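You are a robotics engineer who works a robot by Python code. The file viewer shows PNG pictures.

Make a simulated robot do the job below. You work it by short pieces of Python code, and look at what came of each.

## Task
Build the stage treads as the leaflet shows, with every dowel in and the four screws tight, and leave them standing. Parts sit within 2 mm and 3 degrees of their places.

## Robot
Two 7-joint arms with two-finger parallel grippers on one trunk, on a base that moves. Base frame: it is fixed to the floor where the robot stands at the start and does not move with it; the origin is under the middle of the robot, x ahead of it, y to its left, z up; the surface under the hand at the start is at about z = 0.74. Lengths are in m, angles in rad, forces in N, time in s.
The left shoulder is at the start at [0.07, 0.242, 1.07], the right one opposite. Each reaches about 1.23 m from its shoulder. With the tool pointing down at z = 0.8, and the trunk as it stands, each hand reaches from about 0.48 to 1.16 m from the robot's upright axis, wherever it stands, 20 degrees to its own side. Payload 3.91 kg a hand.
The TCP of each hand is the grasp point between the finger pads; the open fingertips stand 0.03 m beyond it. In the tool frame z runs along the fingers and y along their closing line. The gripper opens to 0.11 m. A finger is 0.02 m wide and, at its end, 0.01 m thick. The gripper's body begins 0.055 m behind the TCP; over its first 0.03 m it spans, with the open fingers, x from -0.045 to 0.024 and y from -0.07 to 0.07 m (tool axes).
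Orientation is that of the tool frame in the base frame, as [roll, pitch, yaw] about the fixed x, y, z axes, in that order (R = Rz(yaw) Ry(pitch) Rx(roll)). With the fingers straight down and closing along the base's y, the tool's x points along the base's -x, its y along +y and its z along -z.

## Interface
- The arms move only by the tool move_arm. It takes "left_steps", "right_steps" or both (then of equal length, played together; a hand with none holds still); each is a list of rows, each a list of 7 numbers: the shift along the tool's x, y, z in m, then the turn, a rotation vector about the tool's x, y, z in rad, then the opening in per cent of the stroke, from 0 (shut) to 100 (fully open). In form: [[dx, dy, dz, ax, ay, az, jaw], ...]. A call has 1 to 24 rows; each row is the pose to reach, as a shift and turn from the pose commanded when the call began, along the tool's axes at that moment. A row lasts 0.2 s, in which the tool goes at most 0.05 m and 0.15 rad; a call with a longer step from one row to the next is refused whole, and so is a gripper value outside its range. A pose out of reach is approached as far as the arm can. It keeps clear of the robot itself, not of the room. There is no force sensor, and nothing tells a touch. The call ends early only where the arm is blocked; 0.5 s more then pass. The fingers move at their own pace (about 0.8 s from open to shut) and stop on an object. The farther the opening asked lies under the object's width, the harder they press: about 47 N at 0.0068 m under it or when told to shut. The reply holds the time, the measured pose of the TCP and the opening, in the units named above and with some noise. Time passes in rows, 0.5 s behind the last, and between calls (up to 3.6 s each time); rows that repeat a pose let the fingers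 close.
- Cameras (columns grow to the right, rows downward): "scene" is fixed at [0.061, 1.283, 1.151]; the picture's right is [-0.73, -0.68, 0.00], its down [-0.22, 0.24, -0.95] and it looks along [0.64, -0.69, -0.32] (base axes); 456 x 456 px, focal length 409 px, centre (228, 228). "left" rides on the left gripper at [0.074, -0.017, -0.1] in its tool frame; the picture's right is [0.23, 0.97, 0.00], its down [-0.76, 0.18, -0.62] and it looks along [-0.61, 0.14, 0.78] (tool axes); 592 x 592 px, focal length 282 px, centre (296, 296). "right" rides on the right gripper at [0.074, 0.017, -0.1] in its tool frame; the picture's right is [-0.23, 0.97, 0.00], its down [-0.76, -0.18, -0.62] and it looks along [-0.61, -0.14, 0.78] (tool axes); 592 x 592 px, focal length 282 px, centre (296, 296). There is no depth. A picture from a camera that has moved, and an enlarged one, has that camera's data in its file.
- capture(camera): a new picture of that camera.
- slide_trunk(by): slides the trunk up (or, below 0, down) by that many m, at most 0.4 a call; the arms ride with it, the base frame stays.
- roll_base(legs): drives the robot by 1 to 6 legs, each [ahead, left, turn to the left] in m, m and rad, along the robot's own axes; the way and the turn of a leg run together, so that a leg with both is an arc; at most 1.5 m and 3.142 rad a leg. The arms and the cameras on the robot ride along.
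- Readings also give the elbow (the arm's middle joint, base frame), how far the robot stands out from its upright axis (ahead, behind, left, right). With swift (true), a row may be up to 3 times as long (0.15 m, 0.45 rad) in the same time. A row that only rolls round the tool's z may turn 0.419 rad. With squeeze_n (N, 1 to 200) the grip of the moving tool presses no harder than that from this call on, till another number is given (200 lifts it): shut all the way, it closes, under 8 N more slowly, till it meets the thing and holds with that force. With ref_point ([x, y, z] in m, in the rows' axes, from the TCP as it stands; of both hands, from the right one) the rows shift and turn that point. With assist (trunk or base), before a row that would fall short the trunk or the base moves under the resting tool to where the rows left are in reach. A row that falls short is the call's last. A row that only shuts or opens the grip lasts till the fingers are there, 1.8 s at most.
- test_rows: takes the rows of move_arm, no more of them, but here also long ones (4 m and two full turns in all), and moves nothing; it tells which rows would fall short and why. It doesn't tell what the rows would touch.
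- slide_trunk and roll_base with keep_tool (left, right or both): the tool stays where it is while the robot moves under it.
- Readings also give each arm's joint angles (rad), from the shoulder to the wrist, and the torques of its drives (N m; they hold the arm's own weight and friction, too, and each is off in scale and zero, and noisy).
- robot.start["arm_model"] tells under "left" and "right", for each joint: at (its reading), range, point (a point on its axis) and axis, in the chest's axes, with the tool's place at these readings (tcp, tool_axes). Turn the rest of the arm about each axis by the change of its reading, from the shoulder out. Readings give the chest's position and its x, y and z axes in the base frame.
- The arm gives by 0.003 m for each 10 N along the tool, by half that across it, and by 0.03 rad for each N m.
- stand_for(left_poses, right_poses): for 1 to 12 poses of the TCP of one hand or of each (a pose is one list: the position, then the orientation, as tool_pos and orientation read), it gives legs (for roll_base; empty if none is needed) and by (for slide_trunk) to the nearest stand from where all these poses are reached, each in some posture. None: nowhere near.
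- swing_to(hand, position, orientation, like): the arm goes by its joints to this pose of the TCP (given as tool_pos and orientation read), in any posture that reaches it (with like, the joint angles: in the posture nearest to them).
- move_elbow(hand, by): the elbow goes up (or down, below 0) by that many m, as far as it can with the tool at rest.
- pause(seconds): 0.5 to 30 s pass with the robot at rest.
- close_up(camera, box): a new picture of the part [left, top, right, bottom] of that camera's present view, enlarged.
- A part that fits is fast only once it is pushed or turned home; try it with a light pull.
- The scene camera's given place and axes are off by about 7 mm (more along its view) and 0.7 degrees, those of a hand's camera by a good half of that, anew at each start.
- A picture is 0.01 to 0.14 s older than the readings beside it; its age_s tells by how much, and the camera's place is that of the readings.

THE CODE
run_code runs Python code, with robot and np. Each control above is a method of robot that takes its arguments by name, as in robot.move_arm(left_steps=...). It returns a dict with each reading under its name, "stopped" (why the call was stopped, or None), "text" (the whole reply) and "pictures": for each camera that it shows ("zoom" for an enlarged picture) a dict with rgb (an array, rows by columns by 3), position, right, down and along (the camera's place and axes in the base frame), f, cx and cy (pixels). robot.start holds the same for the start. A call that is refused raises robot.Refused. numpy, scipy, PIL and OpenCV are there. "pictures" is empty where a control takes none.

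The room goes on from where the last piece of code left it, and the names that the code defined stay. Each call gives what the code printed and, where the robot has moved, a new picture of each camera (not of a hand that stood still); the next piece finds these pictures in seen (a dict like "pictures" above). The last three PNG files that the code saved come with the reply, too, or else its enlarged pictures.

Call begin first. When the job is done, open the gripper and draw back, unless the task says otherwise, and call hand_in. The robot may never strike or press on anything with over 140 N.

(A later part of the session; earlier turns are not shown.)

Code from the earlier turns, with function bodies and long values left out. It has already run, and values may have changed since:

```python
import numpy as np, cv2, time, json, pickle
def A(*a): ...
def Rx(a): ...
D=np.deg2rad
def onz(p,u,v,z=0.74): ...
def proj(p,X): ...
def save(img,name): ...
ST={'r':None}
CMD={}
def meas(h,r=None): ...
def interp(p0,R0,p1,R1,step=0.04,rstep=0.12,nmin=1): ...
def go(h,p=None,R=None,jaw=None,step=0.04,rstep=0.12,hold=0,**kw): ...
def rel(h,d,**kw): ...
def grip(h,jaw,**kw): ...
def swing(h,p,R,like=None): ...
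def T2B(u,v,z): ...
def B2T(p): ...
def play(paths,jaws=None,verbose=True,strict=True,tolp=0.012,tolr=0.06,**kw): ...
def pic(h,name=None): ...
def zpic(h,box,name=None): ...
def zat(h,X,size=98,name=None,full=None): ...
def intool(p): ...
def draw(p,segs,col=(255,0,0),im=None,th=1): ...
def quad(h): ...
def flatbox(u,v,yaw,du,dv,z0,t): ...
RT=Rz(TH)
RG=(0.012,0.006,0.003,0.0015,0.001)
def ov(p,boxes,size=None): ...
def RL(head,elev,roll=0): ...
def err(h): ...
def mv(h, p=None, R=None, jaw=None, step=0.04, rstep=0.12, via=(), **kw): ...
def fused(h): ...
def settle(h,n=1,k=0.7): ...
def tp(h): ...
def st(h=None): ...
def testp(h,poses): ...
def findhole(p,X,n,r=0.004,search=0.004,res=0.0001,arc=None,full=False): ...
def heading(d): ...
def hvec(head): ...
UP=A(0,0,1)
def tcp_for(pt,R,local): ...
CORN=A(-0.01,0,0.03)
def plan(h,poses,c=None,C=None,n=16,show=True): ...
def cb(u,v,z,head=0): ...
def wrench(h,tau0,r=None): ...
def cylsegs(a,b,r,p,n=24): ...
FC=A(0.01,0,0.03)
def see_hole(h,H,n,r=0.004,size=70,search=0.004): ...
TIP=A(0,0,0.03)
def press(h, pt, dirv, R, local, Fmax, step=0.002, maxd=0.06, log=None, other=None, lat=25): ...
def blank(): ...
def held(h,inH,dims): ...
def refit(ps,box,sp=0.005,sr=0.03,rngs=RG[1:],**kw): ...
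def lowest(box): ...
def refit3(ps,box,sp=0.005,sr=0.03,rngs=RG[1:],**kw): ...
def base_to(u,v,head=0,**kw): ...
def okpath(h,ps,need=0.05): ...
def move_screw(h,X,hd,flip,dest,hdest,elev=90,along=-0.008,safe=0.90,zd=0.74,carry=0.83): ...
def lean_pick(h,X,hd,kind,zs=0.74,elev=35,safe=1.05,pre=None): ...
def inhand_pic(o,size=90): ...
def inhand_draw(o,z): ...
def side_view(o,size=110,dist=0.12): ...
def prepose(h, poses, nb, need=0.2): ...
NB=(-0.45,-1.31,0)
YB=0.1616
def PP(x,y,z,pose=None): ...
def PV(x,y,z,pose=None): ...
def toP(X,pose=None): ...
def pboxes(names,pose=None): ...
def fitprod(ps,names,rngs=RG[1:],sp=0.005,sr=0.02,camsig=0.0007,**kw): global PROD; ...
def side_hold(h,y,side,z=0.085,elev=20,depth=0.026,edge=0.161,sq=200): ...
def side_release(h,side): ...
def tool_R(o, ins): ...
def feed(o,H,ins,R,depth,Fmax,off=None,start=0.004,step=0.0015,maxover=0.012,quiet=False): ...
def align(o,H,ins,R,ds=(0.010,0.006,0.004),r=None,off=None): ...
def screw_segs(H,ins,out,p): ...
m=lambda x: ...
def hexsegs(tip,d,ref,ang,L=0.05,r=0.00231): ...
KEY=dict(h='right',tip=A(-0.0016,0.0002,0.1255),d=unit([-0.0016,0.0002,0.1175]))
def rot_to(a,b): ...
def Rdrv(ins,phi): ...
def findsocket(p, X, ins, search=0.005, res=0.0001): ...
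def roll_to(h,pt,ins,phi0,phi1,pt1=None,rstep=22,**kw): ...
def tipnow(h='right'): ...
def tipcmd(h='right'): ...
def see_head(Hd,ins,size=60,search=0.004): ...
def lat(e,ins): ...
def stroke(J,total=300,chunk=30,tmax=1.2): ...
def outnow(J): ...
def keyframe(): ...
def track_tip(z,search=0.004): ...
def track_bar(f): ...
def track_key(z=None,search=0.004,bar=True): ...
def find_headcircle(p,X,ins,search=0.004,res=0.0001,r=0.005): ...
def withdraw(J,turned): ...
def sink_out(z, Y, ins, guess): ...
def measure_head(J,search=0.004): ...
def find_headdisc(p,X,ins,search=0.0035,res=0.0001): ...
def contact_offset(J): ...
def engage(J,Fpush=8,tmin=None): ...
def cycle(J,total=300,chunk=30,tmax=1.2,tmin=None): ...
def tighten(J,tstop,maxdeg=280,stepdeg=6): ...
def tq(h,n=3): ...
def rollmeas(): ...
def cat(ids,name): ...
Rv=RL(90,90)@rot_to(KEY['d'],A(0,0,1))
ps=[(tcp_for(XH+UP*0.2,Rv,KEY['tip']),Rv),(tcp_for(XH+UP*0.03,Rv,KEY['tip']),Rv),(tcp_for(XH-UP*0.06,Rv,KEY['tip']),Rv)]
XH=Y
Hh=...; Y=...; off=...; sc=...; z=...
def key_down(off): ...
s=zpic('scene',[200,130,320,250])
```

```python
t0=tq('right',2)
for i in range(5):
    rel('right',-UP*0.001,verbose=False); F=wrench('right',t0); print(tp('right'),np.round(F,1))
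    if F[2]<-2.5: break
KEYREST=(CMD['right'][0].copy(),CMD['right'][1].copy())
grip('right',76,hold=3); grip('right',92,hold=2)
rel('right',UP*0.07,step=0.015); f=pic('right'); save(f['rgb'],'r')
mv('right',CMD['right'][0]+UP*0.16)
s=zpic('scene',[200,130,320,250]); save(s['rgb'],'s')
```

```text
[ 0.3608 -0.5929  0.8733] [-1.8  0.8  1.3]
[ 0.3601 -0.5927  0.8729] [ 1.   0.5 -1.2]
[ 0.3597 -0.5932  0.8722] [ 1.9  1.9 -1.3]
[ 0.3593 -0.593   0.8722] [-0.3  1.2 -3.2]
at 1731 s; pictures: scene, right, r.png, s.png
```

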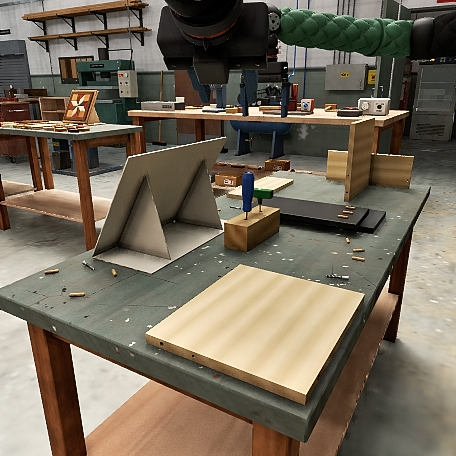

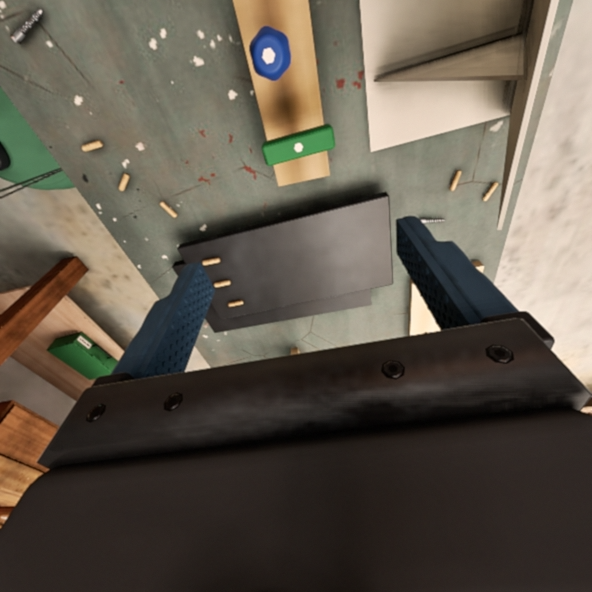

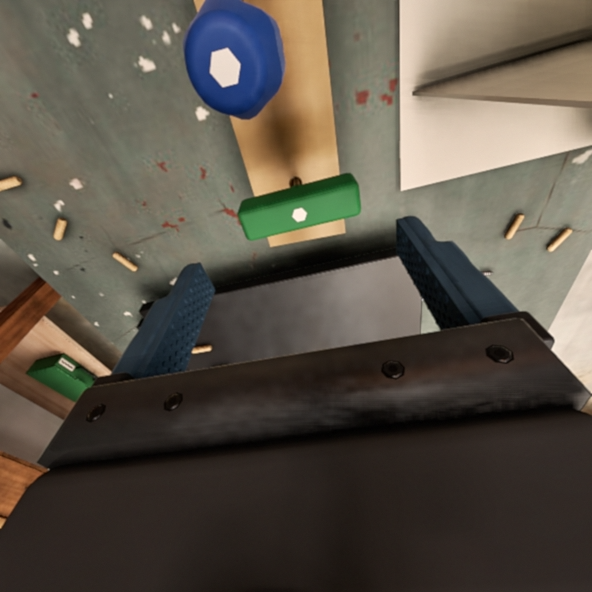

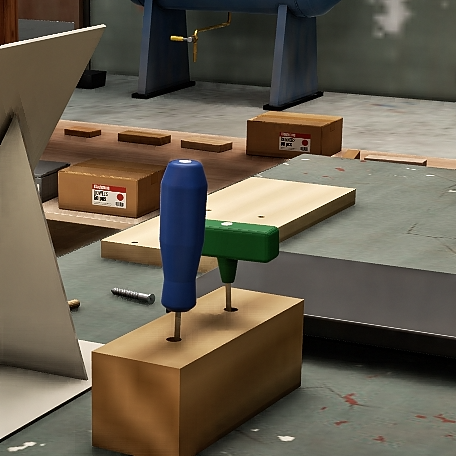

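```python
ps=[(T2B(0.12,-0.80,1.18),RL(90,60)),(T2B(0.08,-0.90,1.18),RL(90,35))]
print(okpath('right',ps),testp('right',ps))
for p,R in ps: mv('right',p,R)
X=T2B(0.125,-0.661,0.744); R=RL(-70,35)
pl=[(A(X[0],X[1],1.0)-hvec(-70)*0.03,R),(tcp_for(X+UP*0.06-hvec(-70)*0.03,R,CORN),R),(tcp_for(X,R,CORN),R)]
print(okpath('left',pl,0.12),testp('left',pl)); st(); blank()
```

```text
True every row is in reach
True every row is in reach
left T [ 0.1513 -0.0548  1.15  ] z [ 0.29 -0.77 -0.57] x [ 0.2  -0.54  0.82] w 0.0498 q [ 0.96  1.43 -1.02  2.1  -0.99  0.82 -0.88] elb [-0.34  0.35  1.27]
right T [ 0.0817 -0.8986  1.1803] z [ 0.    0.82 -0.58] x [-0.    0.58  0.82] w 0.1016 q [ 1.16  1.66 -1.23  2.02  2.51 -1.2   1.74] elb [-0.4  -1.21  1.33]
t 1737.0 base [-0.484 -0.426  1.877] chest z 1.3128
at 1737 s; pictures: scene, right
```

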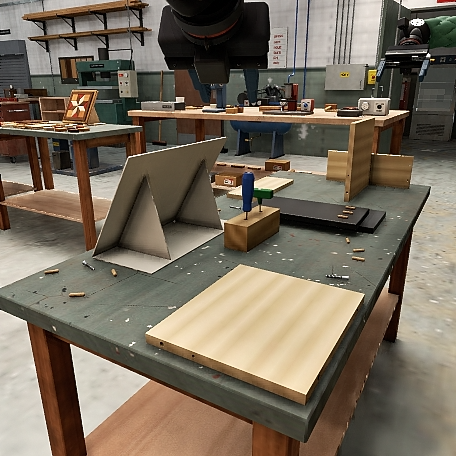

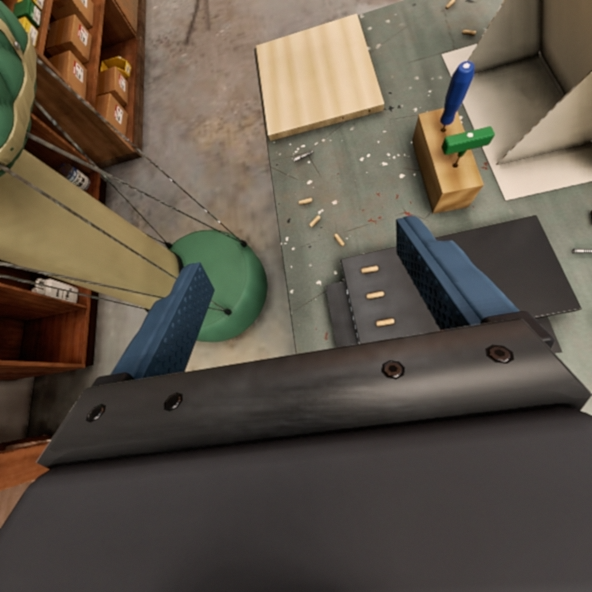

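```python
o=lean_pick('left',X,-70,'dowel',safe=1.0)
mv('left',CMD['left'][0]+UP*0.08)
z=inhand_pic(o); save(np.hstack([inhand_draw(o,z),cv2.resize(o['im'],(592,592))]),'z')
```

```text
dowel at [ 0.1272 -0.6614  0.744 ] -67.4 touch 0.3 w 0.0067 ax 8.0
at 1756 s; pictures: scene, left, z.png
```

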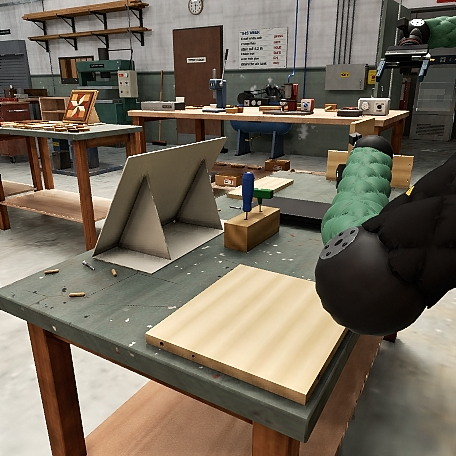

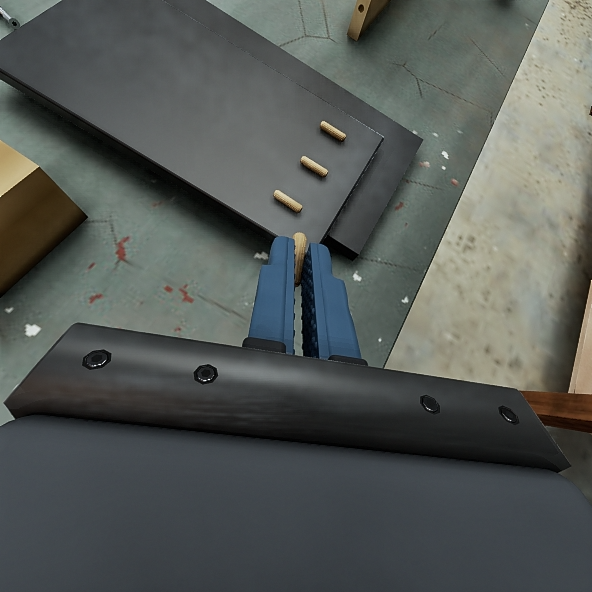

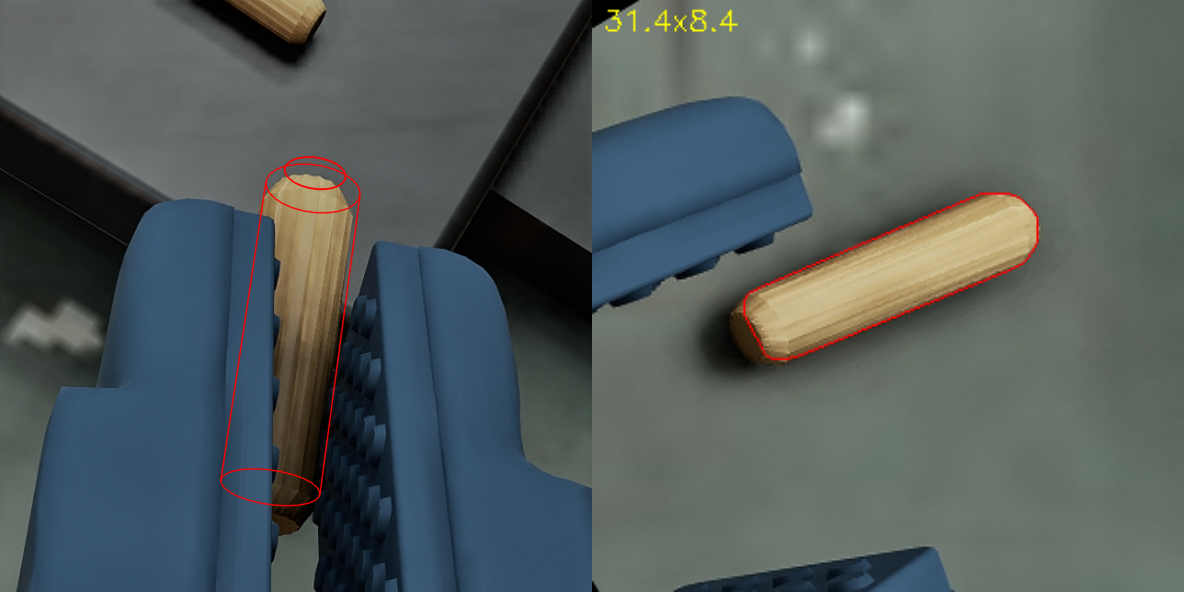

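```python
o['tip']=o['tip']-o['d']*0.002
mv('left',CMD['left'][0]+UP*0.10); mv('left',T2B(0.04,-0.30,1.0),RL(-88,35))
base_to(*NB); st()
ins=PV(-1,0,0); H=PP(-0.161,YB,0.035); R=tool_R(o,ins)
pl=[(tcp_for(H-ins*0.15+UP*0.12,R,o['tip']),R),(tcp_for(H-ins*0.03,R,o['tip']),R),(tcp_for(H+ins*0.01,R,o['tip']),R)]
print(okpath('left',pl,0.12),testp('left',pl))
Bk=PP(-0.179,YB-0.003,0.04); Rb=RL(heading(-ins),15)
pr=[(tcp_for(Bk+ins*0.12+UP*0.12,Rb,TIP),Rb),(tcp_for(Bk+ins*0.03,Rb,TIP),Rb),(tcp_for(Bk,Rb,TIP),Rb)]
print(okpath('right',pr,0.12),testp('right',pr)); print(FC,TIP); blank()
```

```text
base [-0.459 -1.324 -0.014]
left T [ 0.0751 -1.2146  1.0009] z [-0.   -0.82 -0.57] x [-0.   -0.57  0.82] w 0.0067 q [ 0.93  1.11 -1.32  2.3  -1.44  0.66 -0.7 ] elb [-0.16 -0.61  1.16]
right T [ 0.0983 -1.813   1.1793] z [ 0.03  0.82 -0.57] x [0.02 0.57 0.82] w 0.1016 q [ 1.16  1.66 -1.23  2.03  2.51 -1.2   1.74] elb [-0.39 -2.11  1.33]
t 1767.5 base [-0.459 -1.324 -0.014] chest z 1.313
True every row is in reach
True every row is in reach
[0.01 0.   0.03] [0.   0.   0.03]
at 1768 s; pictures: scene, right, left
```

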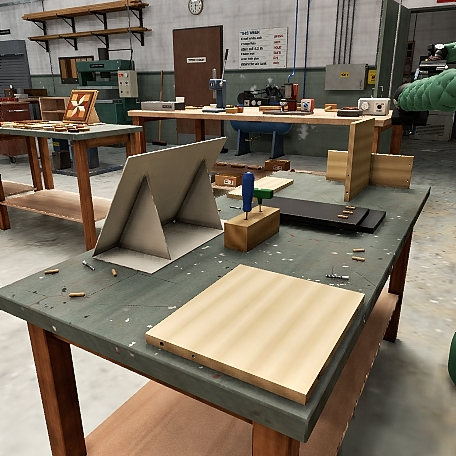

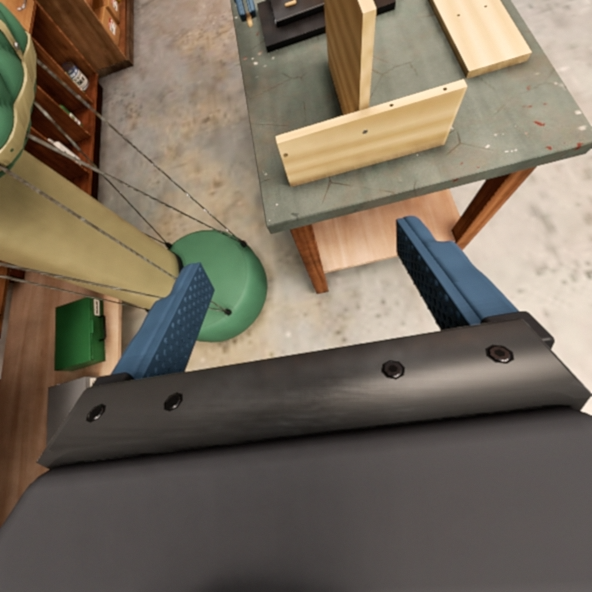

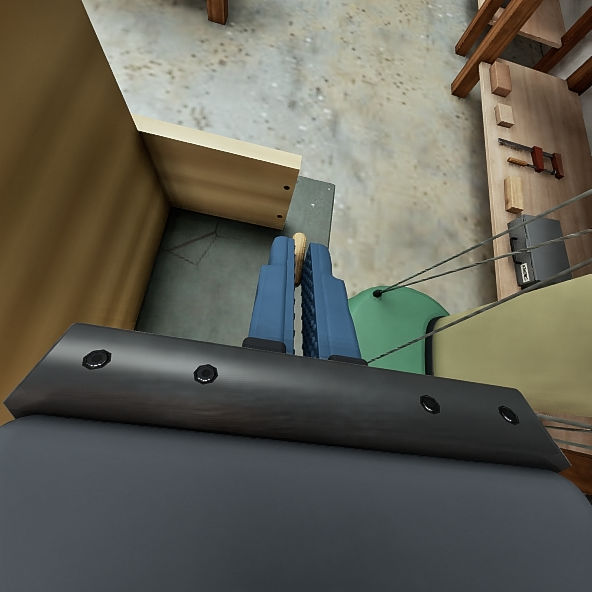

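```python
mv('right',*pr[0],jaw=0); mv('left',*pl[0])
fitprod(quad('left')+quad('right'),'AL')
def backstop(h,Bk,nrm,elev=15,gap=0.0003):
    # shut fingertips just off the face at Bk, whose outward normal is nrm
    Rb=RL(heading(-nrm),elev); loc=FC if elev>3 else TIP
    mv(h,tcp_for(Bk+nrm*0.03+UP*0.005,Rb,loc),Rb,jaw=0); settle(h); go(h,tcp_for(Bk+nrm*0.008,Rb,loc),Rb,step=0.01); settle(h)
    go(h,tcp_for(Bk+nrm*gap,Rb,loc),Rb,step=0.002); P,Rm=fused(h); print('  backstop gap %.1f'%((P+Rm@loc-Bk)@nrm*1000)); return Rb
ins=PV(-1,0,0); H=PP(-0.161,YB,0.035); R=tool_R(o,ins)
backstop('right',PP(-0.179,YB-0.003,0.04),ins)
mv('left',tcp_for(H-ins*0.03,R,o['tip']),R); settle('left')
Hh,sc,z=see_hole('left',H,-ins,0.004,search=0.004); print(sc,np.round(RT.T@(Hh-H)*1000,1))
off,z=align(o,H,ins,R,ds=(0.014,0.010,0.007),r=0.004)
save(draw(z,cylsegs(H,H+ins*1e-6,0.004,z),(0,255,0),im=inhand_draw(o,intool(z))),'z')
```

```text
prod moved [0.7 0.7] 0.03 at [ 0.2421 -1.2299] 90.19
  backstop gap -0.3
0.9994906 [-0.5  0.1 -0. ]
  align 0.014 1.0 [-0.3  0.1 -0. ] [1.05 0.   0.26]
  align 0.01 1.0 [-0.7 -0.2  0.2] [ 0.92  0.   -0.08]
  align 0.007 1.0 [-0.9  0.2 -0. ] [ 0.86  0.   -1.1 ]
at 1782 s; pictures: scene, right, left, z.png
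```

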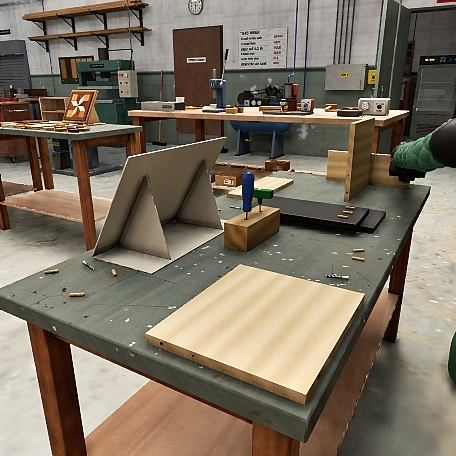

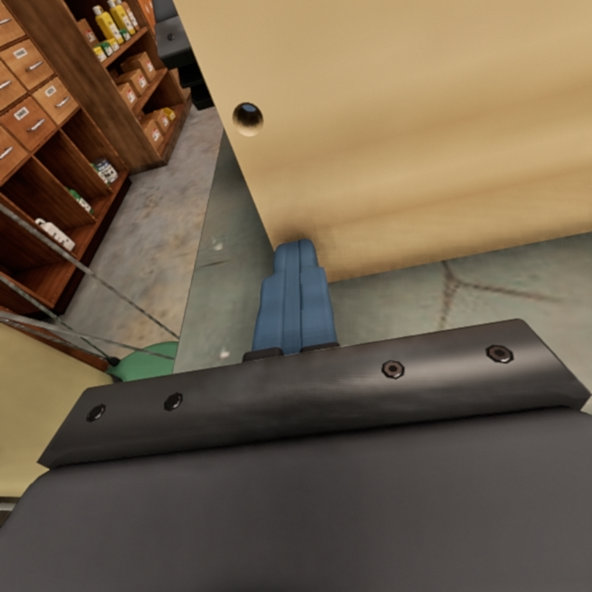

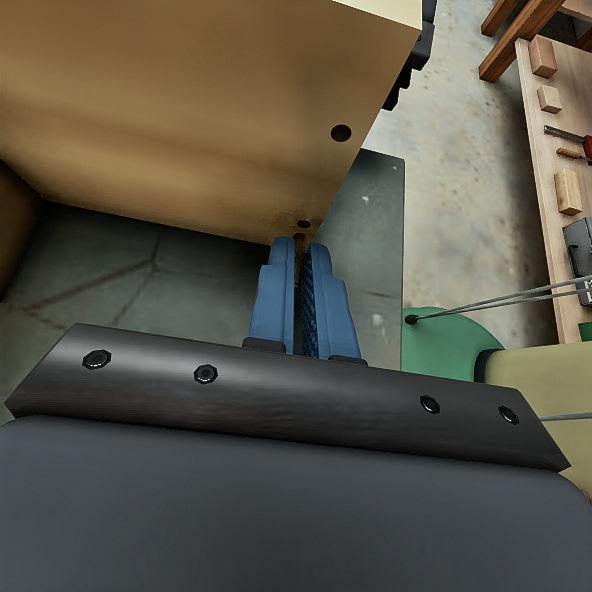

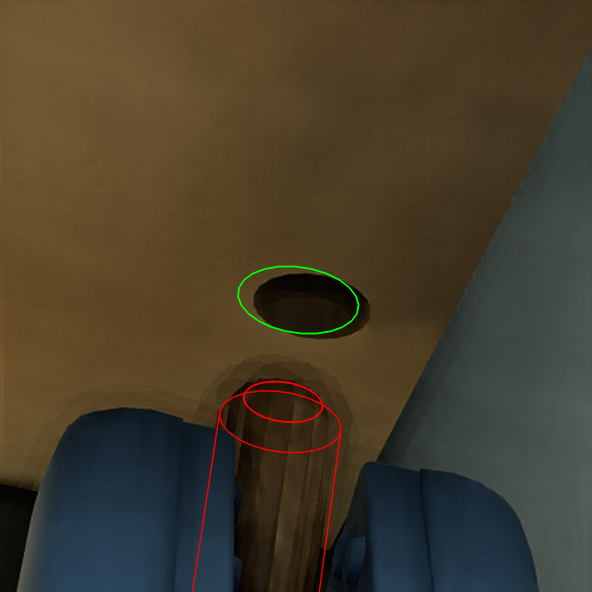

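```python
off,z=align(o,H,ins,R,ds=(0.006,0.005,0.004),r=0.004,off=off)
r0=meas('right')[0]
dep,f,off,t0=feed(o,H,ins,R,0.014,24,off=off,step=0.0012)
print('backstop moved',(meas('right')[0]-r0)@ins*1000, wrench('left',t0))
z=zat('left',H,90); save(inhand_draw(o,intool(z)),'z')
```

```text
align 0.006 1.0 [-0.4 -0.3  0.3] [1.23 0.   0.58]
  align 0.005 1.0 [-0.9 -1.   0.7] [-0.03 -0.   -0.38]
  align 0.004 0.97 [-0.5 -0.   0.1] [0.44 0.   0.54]
  feed -2.8:-3.9/1N/2 -1.6:-1.5/-1N/2 -0.4:-0.6/-0N/1 0.8:1.4/-0N/1 2.0:3.0/-1N/1 3.2:3.5/2N/2 4.4:3.5/3N/3 5.6:3.6/6N/2 6.8:4.9/7N/2 8.0:5.5/8N/1 9.2:8.2/8N/1 10.4:8.0/8N/3 11.6:8.1/12N/2 12.8:10.1/12N/1 14.0:10.8/14N/2 15.2:11.5/15N/3 16.4:13.2/17N/2 17.6:13.0/16N/3 18.8:13.1/19N/1 20.0:14.2/20N/2
backstop moved 3.0666434850875754 [ -1.4554 -20.1273   1.7495]
at 1794 s; pictures: scene, right, left, z.png
```

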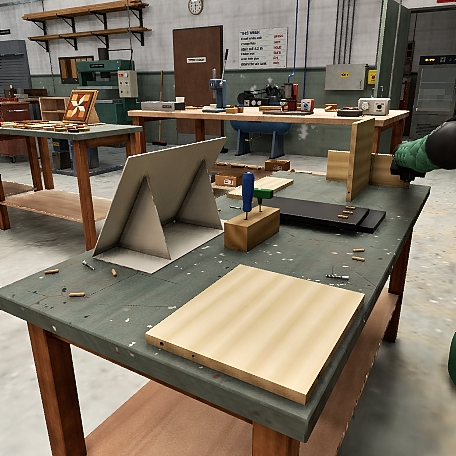

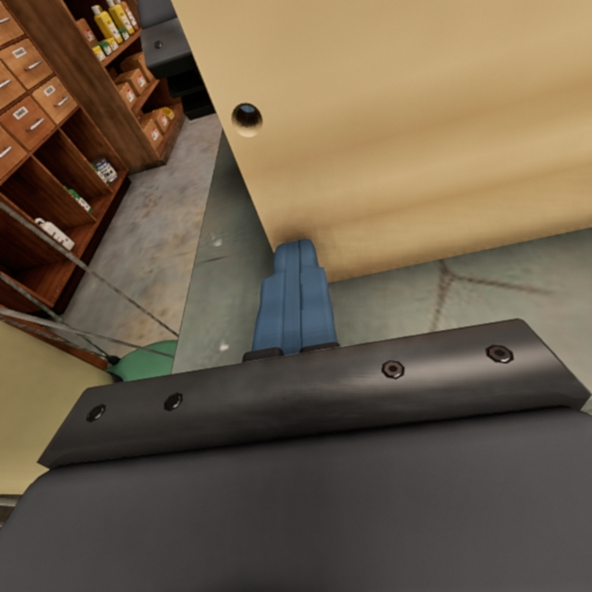

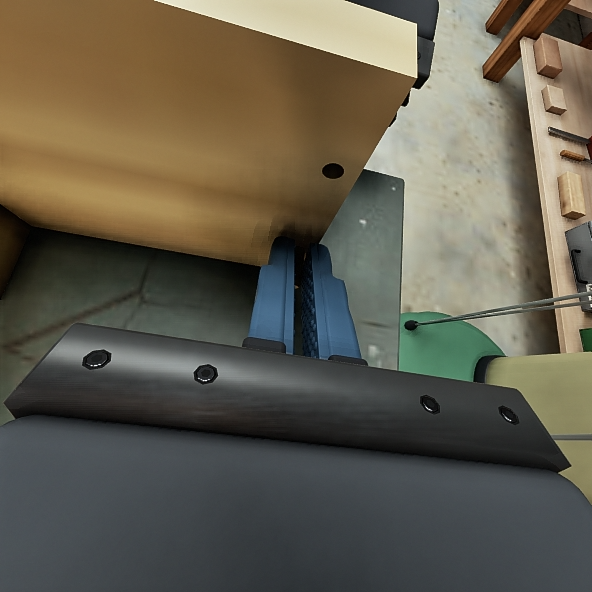

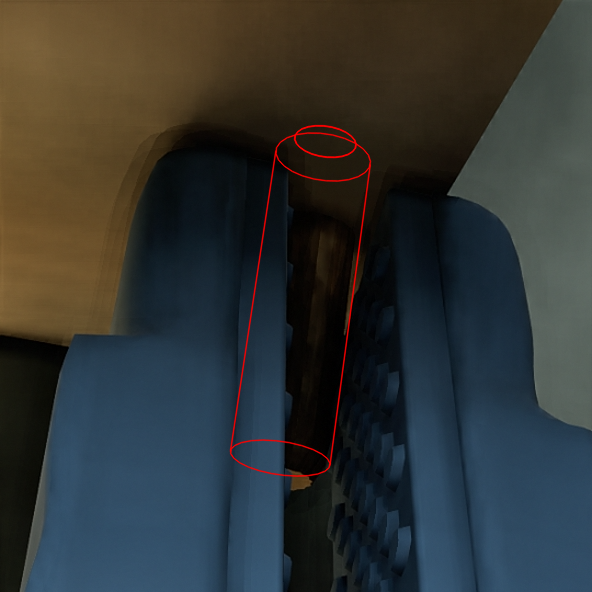

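```python
def unload(h,t0,dirv,Fto=2.0,step=0.002,nmax=25):
    iT=RT.T@dirv
    for i in range(nmax):
        f=wrench(h,t0)@iT
        if f<Fto: break
        rel(h,-dirv*min(step*(3 if f>15 else 1),0.006),verbose=False,tolp=0.05,tolr=0.15)
    return f
print(unload('left',t0,ins))
grip('left',22,hold=2); rel('left',-ins*0.035+UP*0.004,step=0.012)
def proud(h,H,ins,guess,size=110):
    z=zat(h,H-ins*guess*0.5,size); return draw(z,cylsegs(H,H-ins*(guess-0.0014),0.004,z)+cylsegs(H-ins*guess,H-ins*(guess+1e-6),0.0026,z))
im1=proud('left',H+ins*0.001,ins,0.020)
Rp=RL(heading(ins),15); pt=H-ins*0.028
mv('left',tcp_for(pt-ins*0.015,Rp,TIP),Rp,jaw=0); settle('left'); go('left',tcp_for(pt,Rp,TIP),Rp); settle('left')
t0=tq('left',2); log=[]; print(press('left',pt,ins,Rp,TIP,36,log=log,other='right')); print(log)
unload('left',t0,ins); rel('left',-ins*0.03+UP*0.01,step=0.012); 
mv('left',tcp_for(H-ins*0.075+UP*0.01,R,TIP),R,jaw=45); rel('right',ins*0.03,step=0.01)
fitprod(quad('left')+quad('right'),'AL'); H=PP(-0.161,YB,0.035)
save(np.hstack([im1,proud('left',H,ins,0.020)]),'z')
```

```text
-1.0128613640202766
(np.float64(0.021342486158667295), np.float64(39.645243086992984))
[(2.0, np.float64(3.2), np.float64(1.1), np.float64(1.2)), (4.0, np.float64(3.3), np.float64(-0.7), np.float64(1.2)), (6.0, np.float64(5.5), np.float64(-0.3), np.float64(1.2)), (8.0, np.float64(8.1), np.float64(0.6), np.float64(1.2)), (10.0, np.float64(8.3), np.float64(8.8), np.float64(1.2)), (14.0, np.float64(7.8), np.float64(13.8), np.float64(1.6)), (18.0, np.float64(11.0), np.float64(18.2), np.float64(4.6)), (22.0, np.float64(13.7), np.float64(21.5), np.float64(4.9)), (26.0, np.float64(15.9), np.float64(26.1), np.float64(6.7)), (28.0, np.float64(18.4), np.float64(26.2), np.float64(6.4)), (30.0, np.float64(19.1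), np.float64(31.1), np.float64(8.8)), (32.0, np.float64(19.5), np.float64(33.3), np.float64(9.1)), (34.0, np.float64(20.6), np.float64(34.3), np.float64(10.3)), (36.0, np.float64(21.3), np.float64(39.6), np.float64(11.6))]
  prod moved [-2.7 -0.3] 0.65 at [ 0.2395 -1.2302] 90.84
at 1815 s; pictures: scene, right, left, z.png
```

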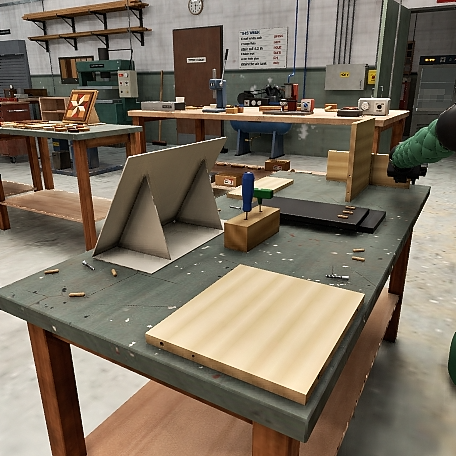

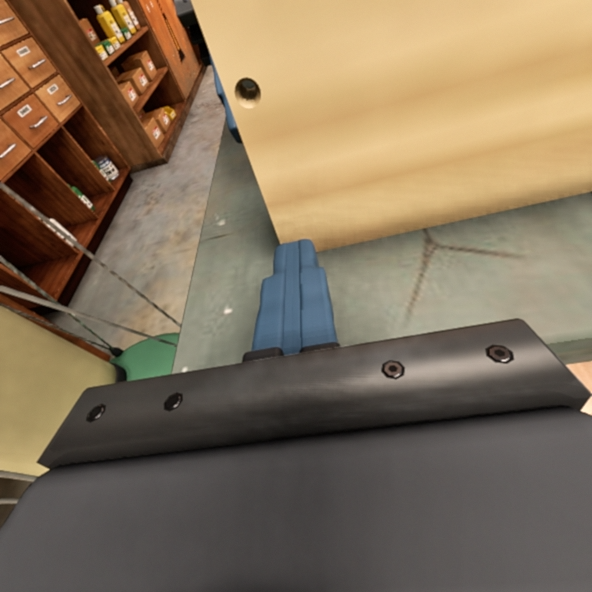

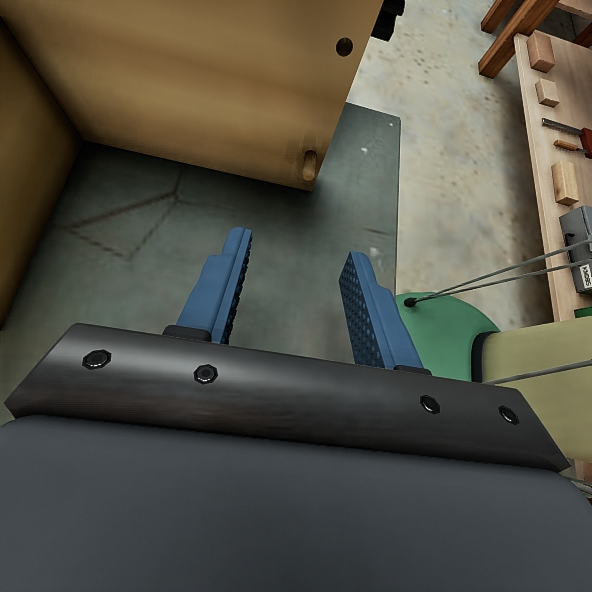

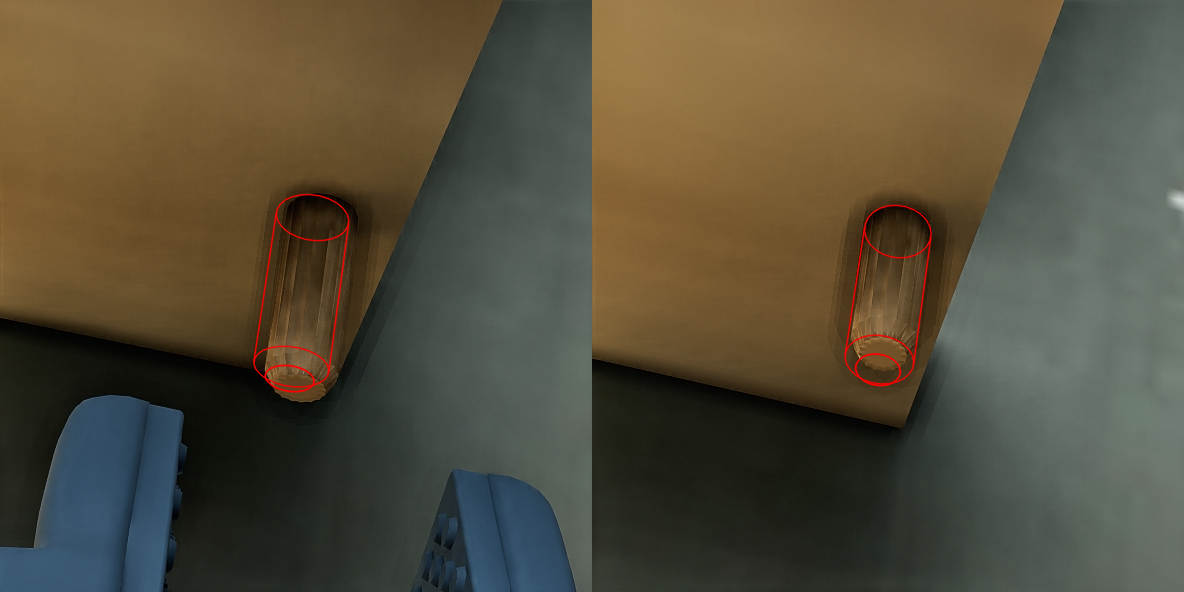

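```python
mv('left',T2B(0.07,-1.18,1.10),RL(-80,35)); mv('right',T2B(0.08,-1.62,0.95),RL(90,25)); mv('right',T2B(0.08,-1.78,1.18),RL(90,35))
base_to(-0.47,-0.43,0); st()
bB=flatbox(0.1513,-0.1843,D(-0.3),0.282,0.322,0.74,0.018)
Rh=RL(0,72); ph=[(tcp_for(T2B(0.31,-0.184,0.95),Rh,CORN),Rh),(tcp_for(T2B(0.31,-0.184,0.745),Rh,CORN),Rh),(tcp_for(T2B(0.21,-0.184,0.745),Rh,CORN),Rh)]
print(okpath('left',ph,0.1),testp('left',ph)); plan('left',ph)
print('grip at -0.8'); Rg=RL(0,0,-90); Pg=T2B(-0.044,-0.184,0.749)
pg=[(Pg-hvec(0)*0.09+UP*0.12,Rg),(Pg-hvec(0)*0.09,Rg),(Pg,Rg),(Pg+UP*0.1,Rg),(T2B(0.0,-0.15,1.05),RL(0,45,-90)),(T2B(0.0,-0.15,1.1),RL(90,90)),(T2B(-0.27,-0.29,1.1),RL(90,90)),(T2B(-0.27,-0.29,0.997),RL(90,90))]
plan('left',pg,**cb(-0.8,-0.4,1.31)); blank()
```

```text
base [-0.457 -0.442  0.216]
left T [ 0.057  -0.2931  1.1008] z [ 0.14 -0.81 -0.57] x [ 0.1  -0.56  0.82] w 0.0495 q [ 1.12  1.24 -1.33  2.43 -1.49  0.63 -0.4 ] elb [-0.21  0.3   1.23]
right T [ 0.071  -0.8898  1.1816] z [-0.    0.82 -0.58] x [-0.01  0.58  0.82] w 0.0 q [ 0.9   1.68 -0.98  2.09  2.53 -1.15  1.73] elb [-0.4  -1.23  1.35]
t 1828.5 base [-0.457 -0.442  0.216] chest z 1.3105
True every row is in reach
  m 0.58 [ 1.26  0.92 -1.47  1.9   1.08 -1.33 -2.12] -> [ 0.94  0.93 -1.5   1.93  0.76 -1.16 -1.99] low 9.00
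  m 0.50 [ 1.33  0.92 -1.56  1.9  -2.04  1.28  1.05] -> [ 1.03  0.93 -1.62  1.93 -2.37  1.12  1.2 ] low 9.00
  m 0.03 [ 0.48 -0.29  0.27  1.9  -0.35 -1.98  2.77] -> [ 0.09 -0.15  0.14  1.93 -0.11 -1.69  2.95] low 9.00
grip at -0.8
  m 0.17 [-0.11  0.5  -0.44  2.06 -0.95 -0.61 -0.26] -> [ 1.41  0.8  -1.7   2.31  1.34 -1.46 -0.05] low 9.00
  m 0.17 [ 0.33  0.87 -1.08  2.06 -0.95 -1.06  0.16] -> [ 1.43  0.8  -1.71  2.31  1.34 -1.45 -0.05] low 9.00
  m 0.15 [-0.23  0.06 -0.09  2.06 -0.37 -0.28 -1.17] -> [ 1.4   0.81 -1.68  2.31  1.33 -1.47 -0.05] low 9.00
at 1828 s; pictures: scene, right, left
```

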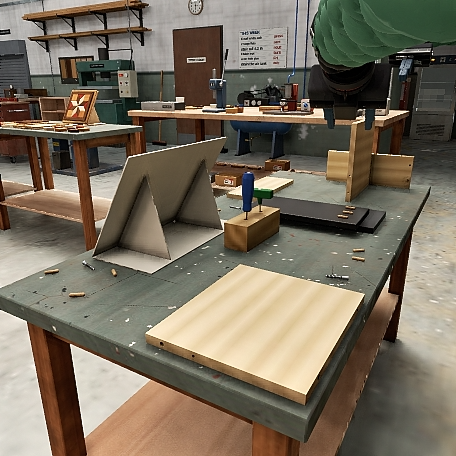

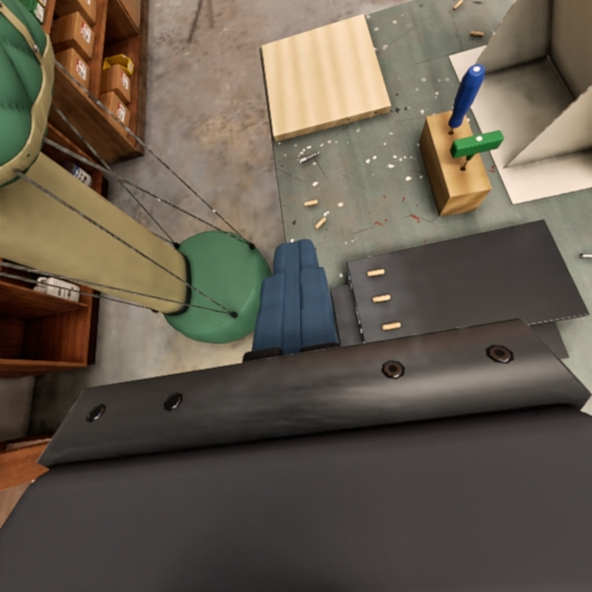

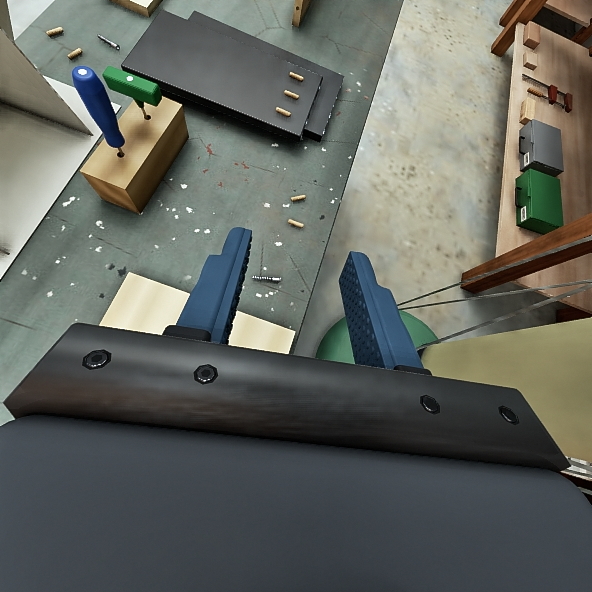

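```python
mv('left',T2B(0.2,-0.2,1.1),RL(-40,55),jaw=75); mv('left',*ph[0])
bB=refit3(quad('left')+quad('right'),bB)
c=B2T(bB[0]); print(c,heading(bB[1][:,0]))
u0=c[0]+0.141+0.016; v0=c[1]
mv('left',tcp_for(T2B(u0,v0,0.79),Rh,CORN),Rh); settle('left'); go('left',tcp_for(T2B(u0,v0,0.745),Rh,CORN),Rh,step=0.012)
t0=tq('left',2); u1=c[0]+0.141+0.004-(c[0]-0.141+0.070)
go('left',tcp_for(T2B(u1,v0,0.745),Rh,CORN),Rh,step=0.008); print(np.round(wrench('left',t0),1))
go('left',tcp_for(T2B(u1+0.012,v0,0.75),Rh,CORN),Rh,step=0.008); mv('left',tcp_for(T2B(u1+0.012,v0,0.82),Rh,CORN),Rh); mv('left',tcp_for(T2B(0.10,v0,1.02),Rh,CORN),Rh)
bB=(bB[0]+hvec(0)*(-0.070-(c[0]-0.141)),bB[1],bB[2]); qs=quad('left'); bB=refit3(qs+quad('right'),bB,rngs=RG); print(B2T(bB[0]),heading(bB[1][:,0]))
save(ov(pic('left'),[bB]),'z')
```

```text
fit n 350 med mm 0.130 sd [0.06 0.08 0.58]
  refit3 [ 0.2 -1.4] -0.07
[ 0.1515 -0.1857  0.749 ] -0.3730245841818051
[-5.8  0.5 -5.4]
fit n 428 med mm 0.175 sd [0.08 0.07 0.65]
  refit3 [ 2.4 -1.3] 0.26
[ 0.0734 -0.187   0.749 ] -0.11765890686339199
at 1843 s; pictures: scene, left, z.png
```

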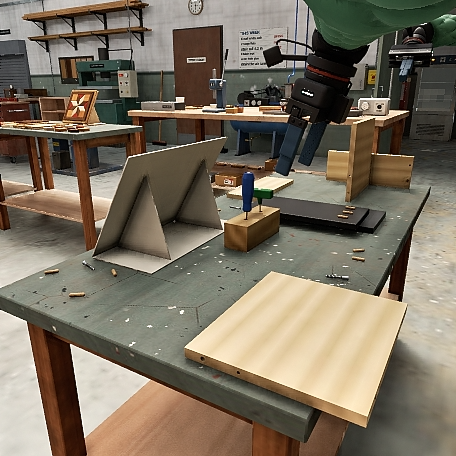

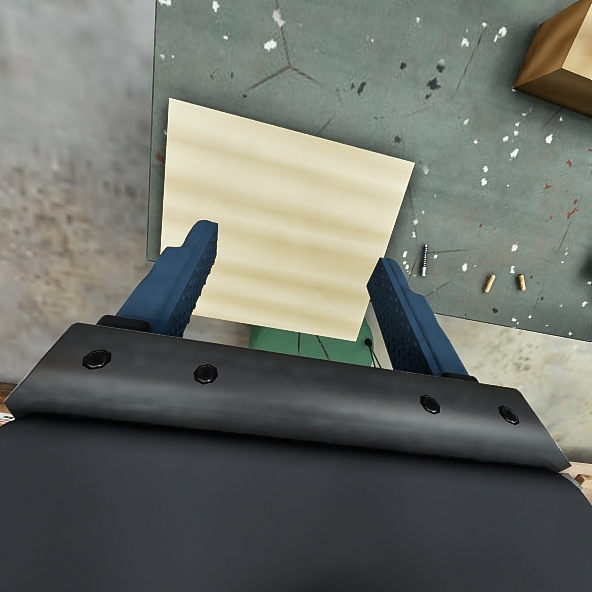

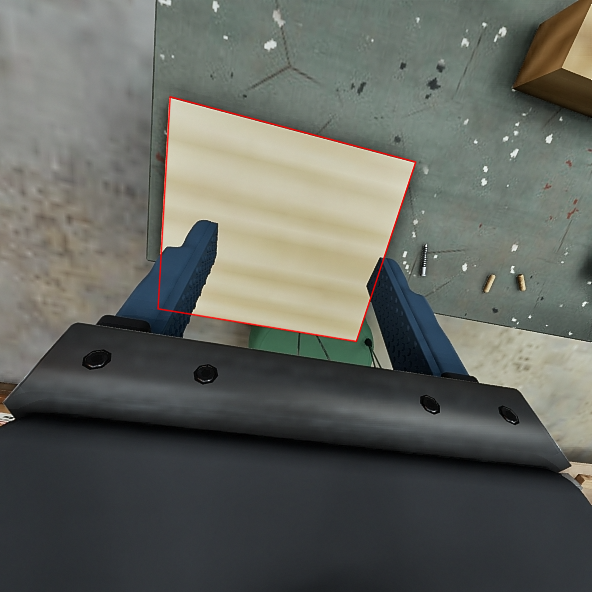

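```python
mv('right',T2B(0.15,-0.78,1.2),RL(80,40))
base_to(-0.8,-0.4,0)
c=B2T(bB[0]); ha=heading(bB[1][:,0]); Rg=RL(ha,0,-90); Pg=bB[0]-hvec(ha)*(0.141-0.027)
pg=[(Pg-hvec(ha)*0.10+UP*0.20,Rg),(Pg-hvec(ha)*0.09,Rg),(Pg,Rg),(Pg+UP*0.1,Rg),(T2B(0.0,-0.15,1.05),RL(0,45,-90)),(T2B(0.0,-0.15,1.1),RL(90,90)),(T2B(-0.27,-0.29,1.1),RL(90,90))]
oo=plan('left',pg); st(); blank()
```

```text
base [-0.809 -0.396  0.502]
  m 0.20 [-0.01  0.58 -0.49  2.18 -0.76 -0.75 -0.39] -> [ 1.52  0.8  -1.56  2.31  1.52 -1.57 -0.07] low 9.00
  m 0.20 [ 0.43  0.9  -1.08  2.18 -0.81 -1.1   0.04] -> [ 1.55  0.8  -1.6   2.31  1.53 -1.55 -0.07] low 9.00
  m 0.18 [-0.15  0.21 -0.2   2.18 -0.47 -0.51 -0.97] -> [ 1.5   0.8  -1.54  2.31  1.52 -1.58 -0.07] low 9.00
left T [-0.2437 -0.1424  1.0522] z [ 0.31 -0.   -0.95] x [0.95 0.   0.31] w 0.0826 q [ 1.21  1.14 -1.36  2.42 -2.06  1.51  1.26] elb [-0.5   0.32  1.23]
right T [-0.1909 -0.7378  1.2001] z [ 0.13  0.75 -0.64] x [0.11 0.63 0.77] w 0.0 q [ 0.97  1.42 -0.88  2.14  2.15 -1.04  2.3 ] elb [-0.63 -1.17  1.26]
t 1847.3 base [-0.809 -0.396  0.502] chest z 1.3106
at 1847 s; pictures: scene, right, left
```

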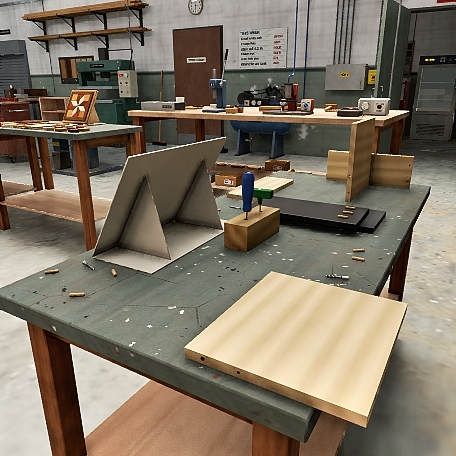

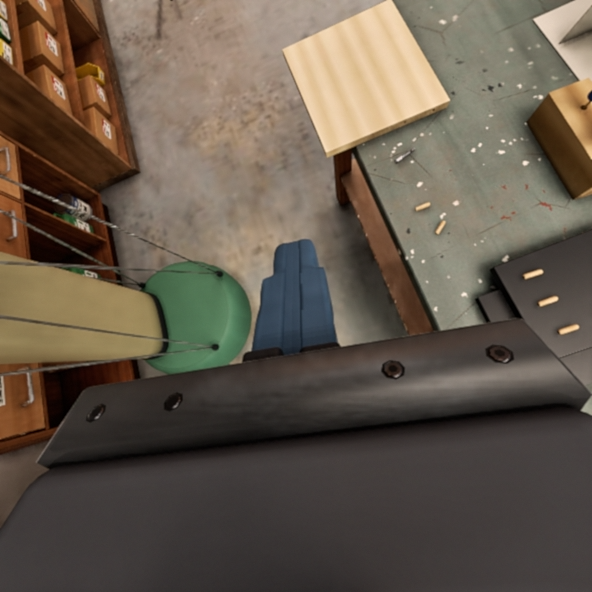

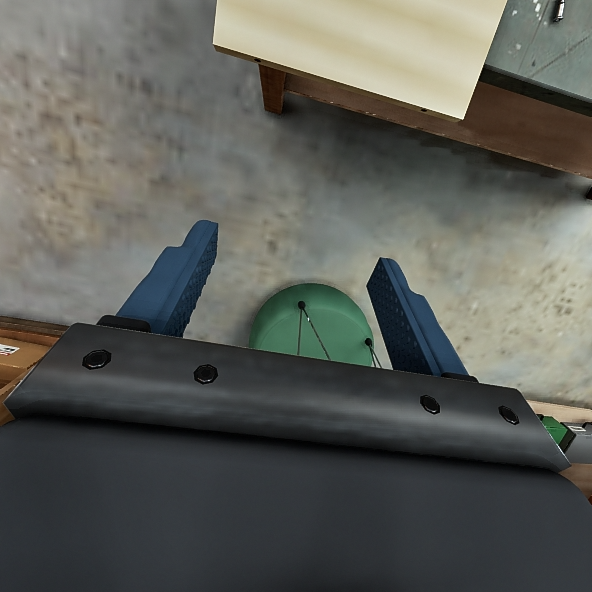

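```python
swing('left',*pg[0],like=oo[1][1]); mv('left',*pg[0],jaw=60)
mv('left',Pg-hvec(ha)*0.11+UP*0.03,Rg)
bB=refit3(quad('left')+quad('right'),bB)
ims=[]
for s in (1,-1):
    Hn=bB[0]+bB[1]@A(-0.141,s*0.111,0); z=zat('left',Hn,98); Y,sc,rr,im=findhole(z,Hn,-bB[1][:,0],0.004,0.012,full=True)
    print(np.round(bB[1].T@(Y-bB[0])*1000,1),sc,rr); ims.append(im)
save(np.hstack(ims),'z'); st('left')
```

```text
fit n 571 med mm 0.220 sd [0.05 0.08 0.51]
  refit3 [-1.2  0.2] 0.02
[-141.   101.7    8.5] 0.23432773 0.0038
[-141.  -108.4    0.8] 0.9999342 0.004
left T [-0.1523 -0.1867  0.7795] z [ 1. -0. -0.] x [ 0.  1. -0.] w 0.0653 q [ 0.38  0.83 -1.23  1.92 -1.08 -1.1   0.32] elb [-0.59  0.22  0.95]
t 1855.3 base [-0.808 -0.396  0.502] chest z 1.3086
at 1855 s; pictures: scene, left, z.png
```

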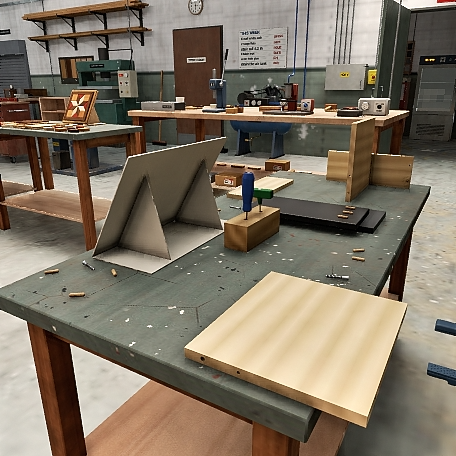

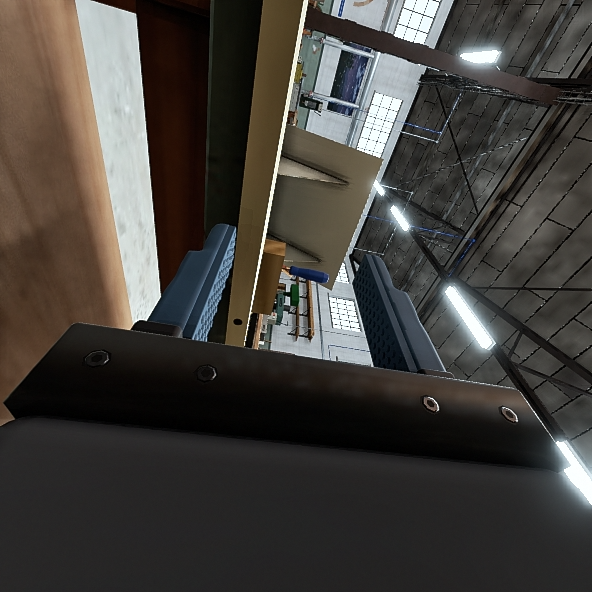

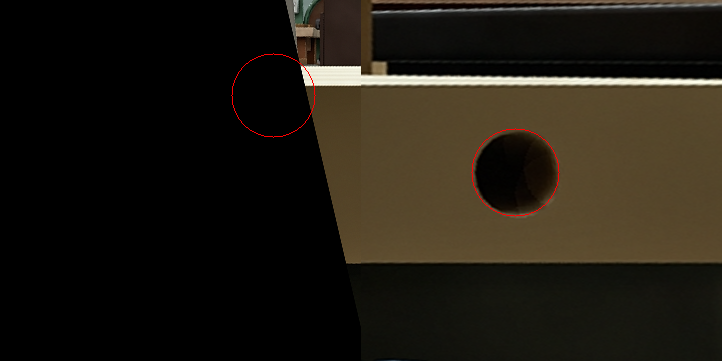

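```python
ha=heading(bB[1][:,0]); Rg=RL(ha,0,-90); Pg=bB[0]-hvec(ha)*(0.141-0.027)
mv('left',Pg-hvec(ha)*0.075,Rg,jaw=42); settle('left'); go('left',Pg-hvec(ha)*0.02,Rg,step=0.015); settle('left'); go('left',Pg,Rg,step=0.01)
w=grip('left',0,squeeze_n=10,hold=4); w=grip('left',0,squeeze_n=200,hold=2); P,Rm=fused('left'); inB=(Rm.T@(bB[0]-P),Rm.T@bB[1]); print(w,np.round(inB[0]*1000,1))
Rl=RL(ha,-2.5,-90)
go('left',Pg+UP*0.012,Rl,step=0.004,rstep=0.012,tolr=0.12,verbose=False); go('left',Pg+UP*0.07,Rl,step=0.012,tolr=0.12,verbose=False)
print(err('left'),ST['r']['left_gripper_width'])
b=refit(quad('right'),held('left',inB,bB[2])); print(lowest(b)); save(ov(pic('right'),[b]),'z')
```

```text
0.0182 [  0.4   0.3 114.3]
(array([0.0002, 0.0011, 0.0002]), array([-0.0058,  0.0191, -0.0053])) 0.018
fit n 313 med mm 0.105 sd [0.1  0.32 0.25 1.01 1.08 0.82]
  refit [ 0.7  0.  -2.6] [ 0.18  0.08 -0.17]
0.8072813507110904
at 1866 s; pictures: scene, left, z.png
```

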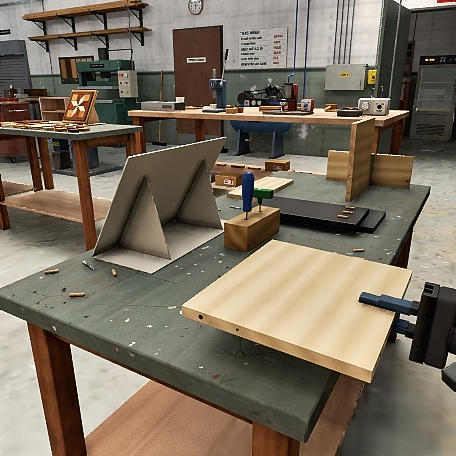

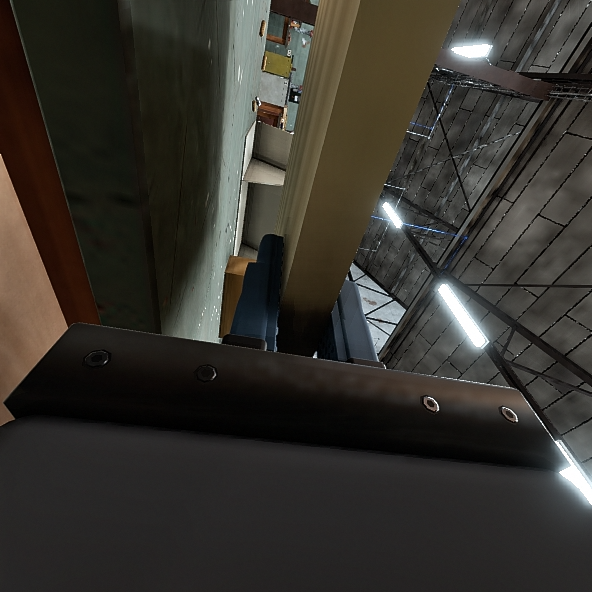

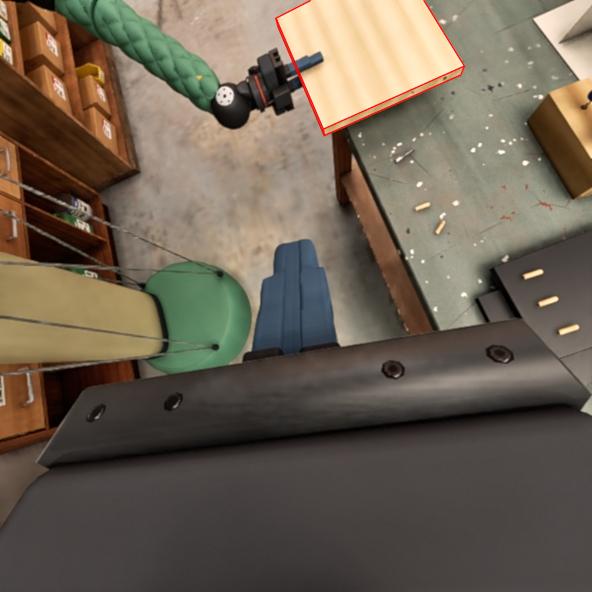

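```python
path=interp(*CMD['left'],Pg+UP*0.16,RL(0,0,-90),0.02,0.05)+interp(Pg+UP*0.16,RL(0,0,-90),T2B(-0.03,-0.17,1.05),RL(0,45,-90),0.02,0.06)+interp(T2B(-0.03,-0.17,1.05),RL(0,45,-90),T2B(-0.03,-0.17,1.13),RL(90,90),0.02,0.06)
play({'left':path},verbose=False,tolr=0.12); mv('left',T2B(-0.03,-0.17,1.13),RL(90,90))
b=refit(quad('right'),held('left',inB,bB[2])); print(lowest(b)); st()
save(ov(pic('right'),[b]),'z')
```

```text
fit n 115 med mm 0.046 sd [ 1.21  2.88  3.07 22.97  3.54  6.51]
  refit [-0.5 -1.9 -3.1] [ 0.2  -0.19 -0.27]
0.8706422830870599
left T [-0.029  -0.17    1.1304] z [-0.01  0.   -1.  ] x [0. 1. 0.] w 0.018 q [ 1.28  0.79 -1.15  1.82  1.42 -1.82 -0.62] elb [-0.35  0.21  1.21]
right T [-0.1898 -0.7388  1.2   ] z [ 0.13  0.75 -0.64] x [0.11 0.63 0.77] w 0.0 q [ 0.97  1.42 -0.88  2.15  2.15 -1.04  2.3 ] elb [-0.63 -1.17  1.27]
t 1875.1 base [-0.808 -0.396  0.502] chest z 1.3107
at 1875 s; pictures: scene, left, z.png
```

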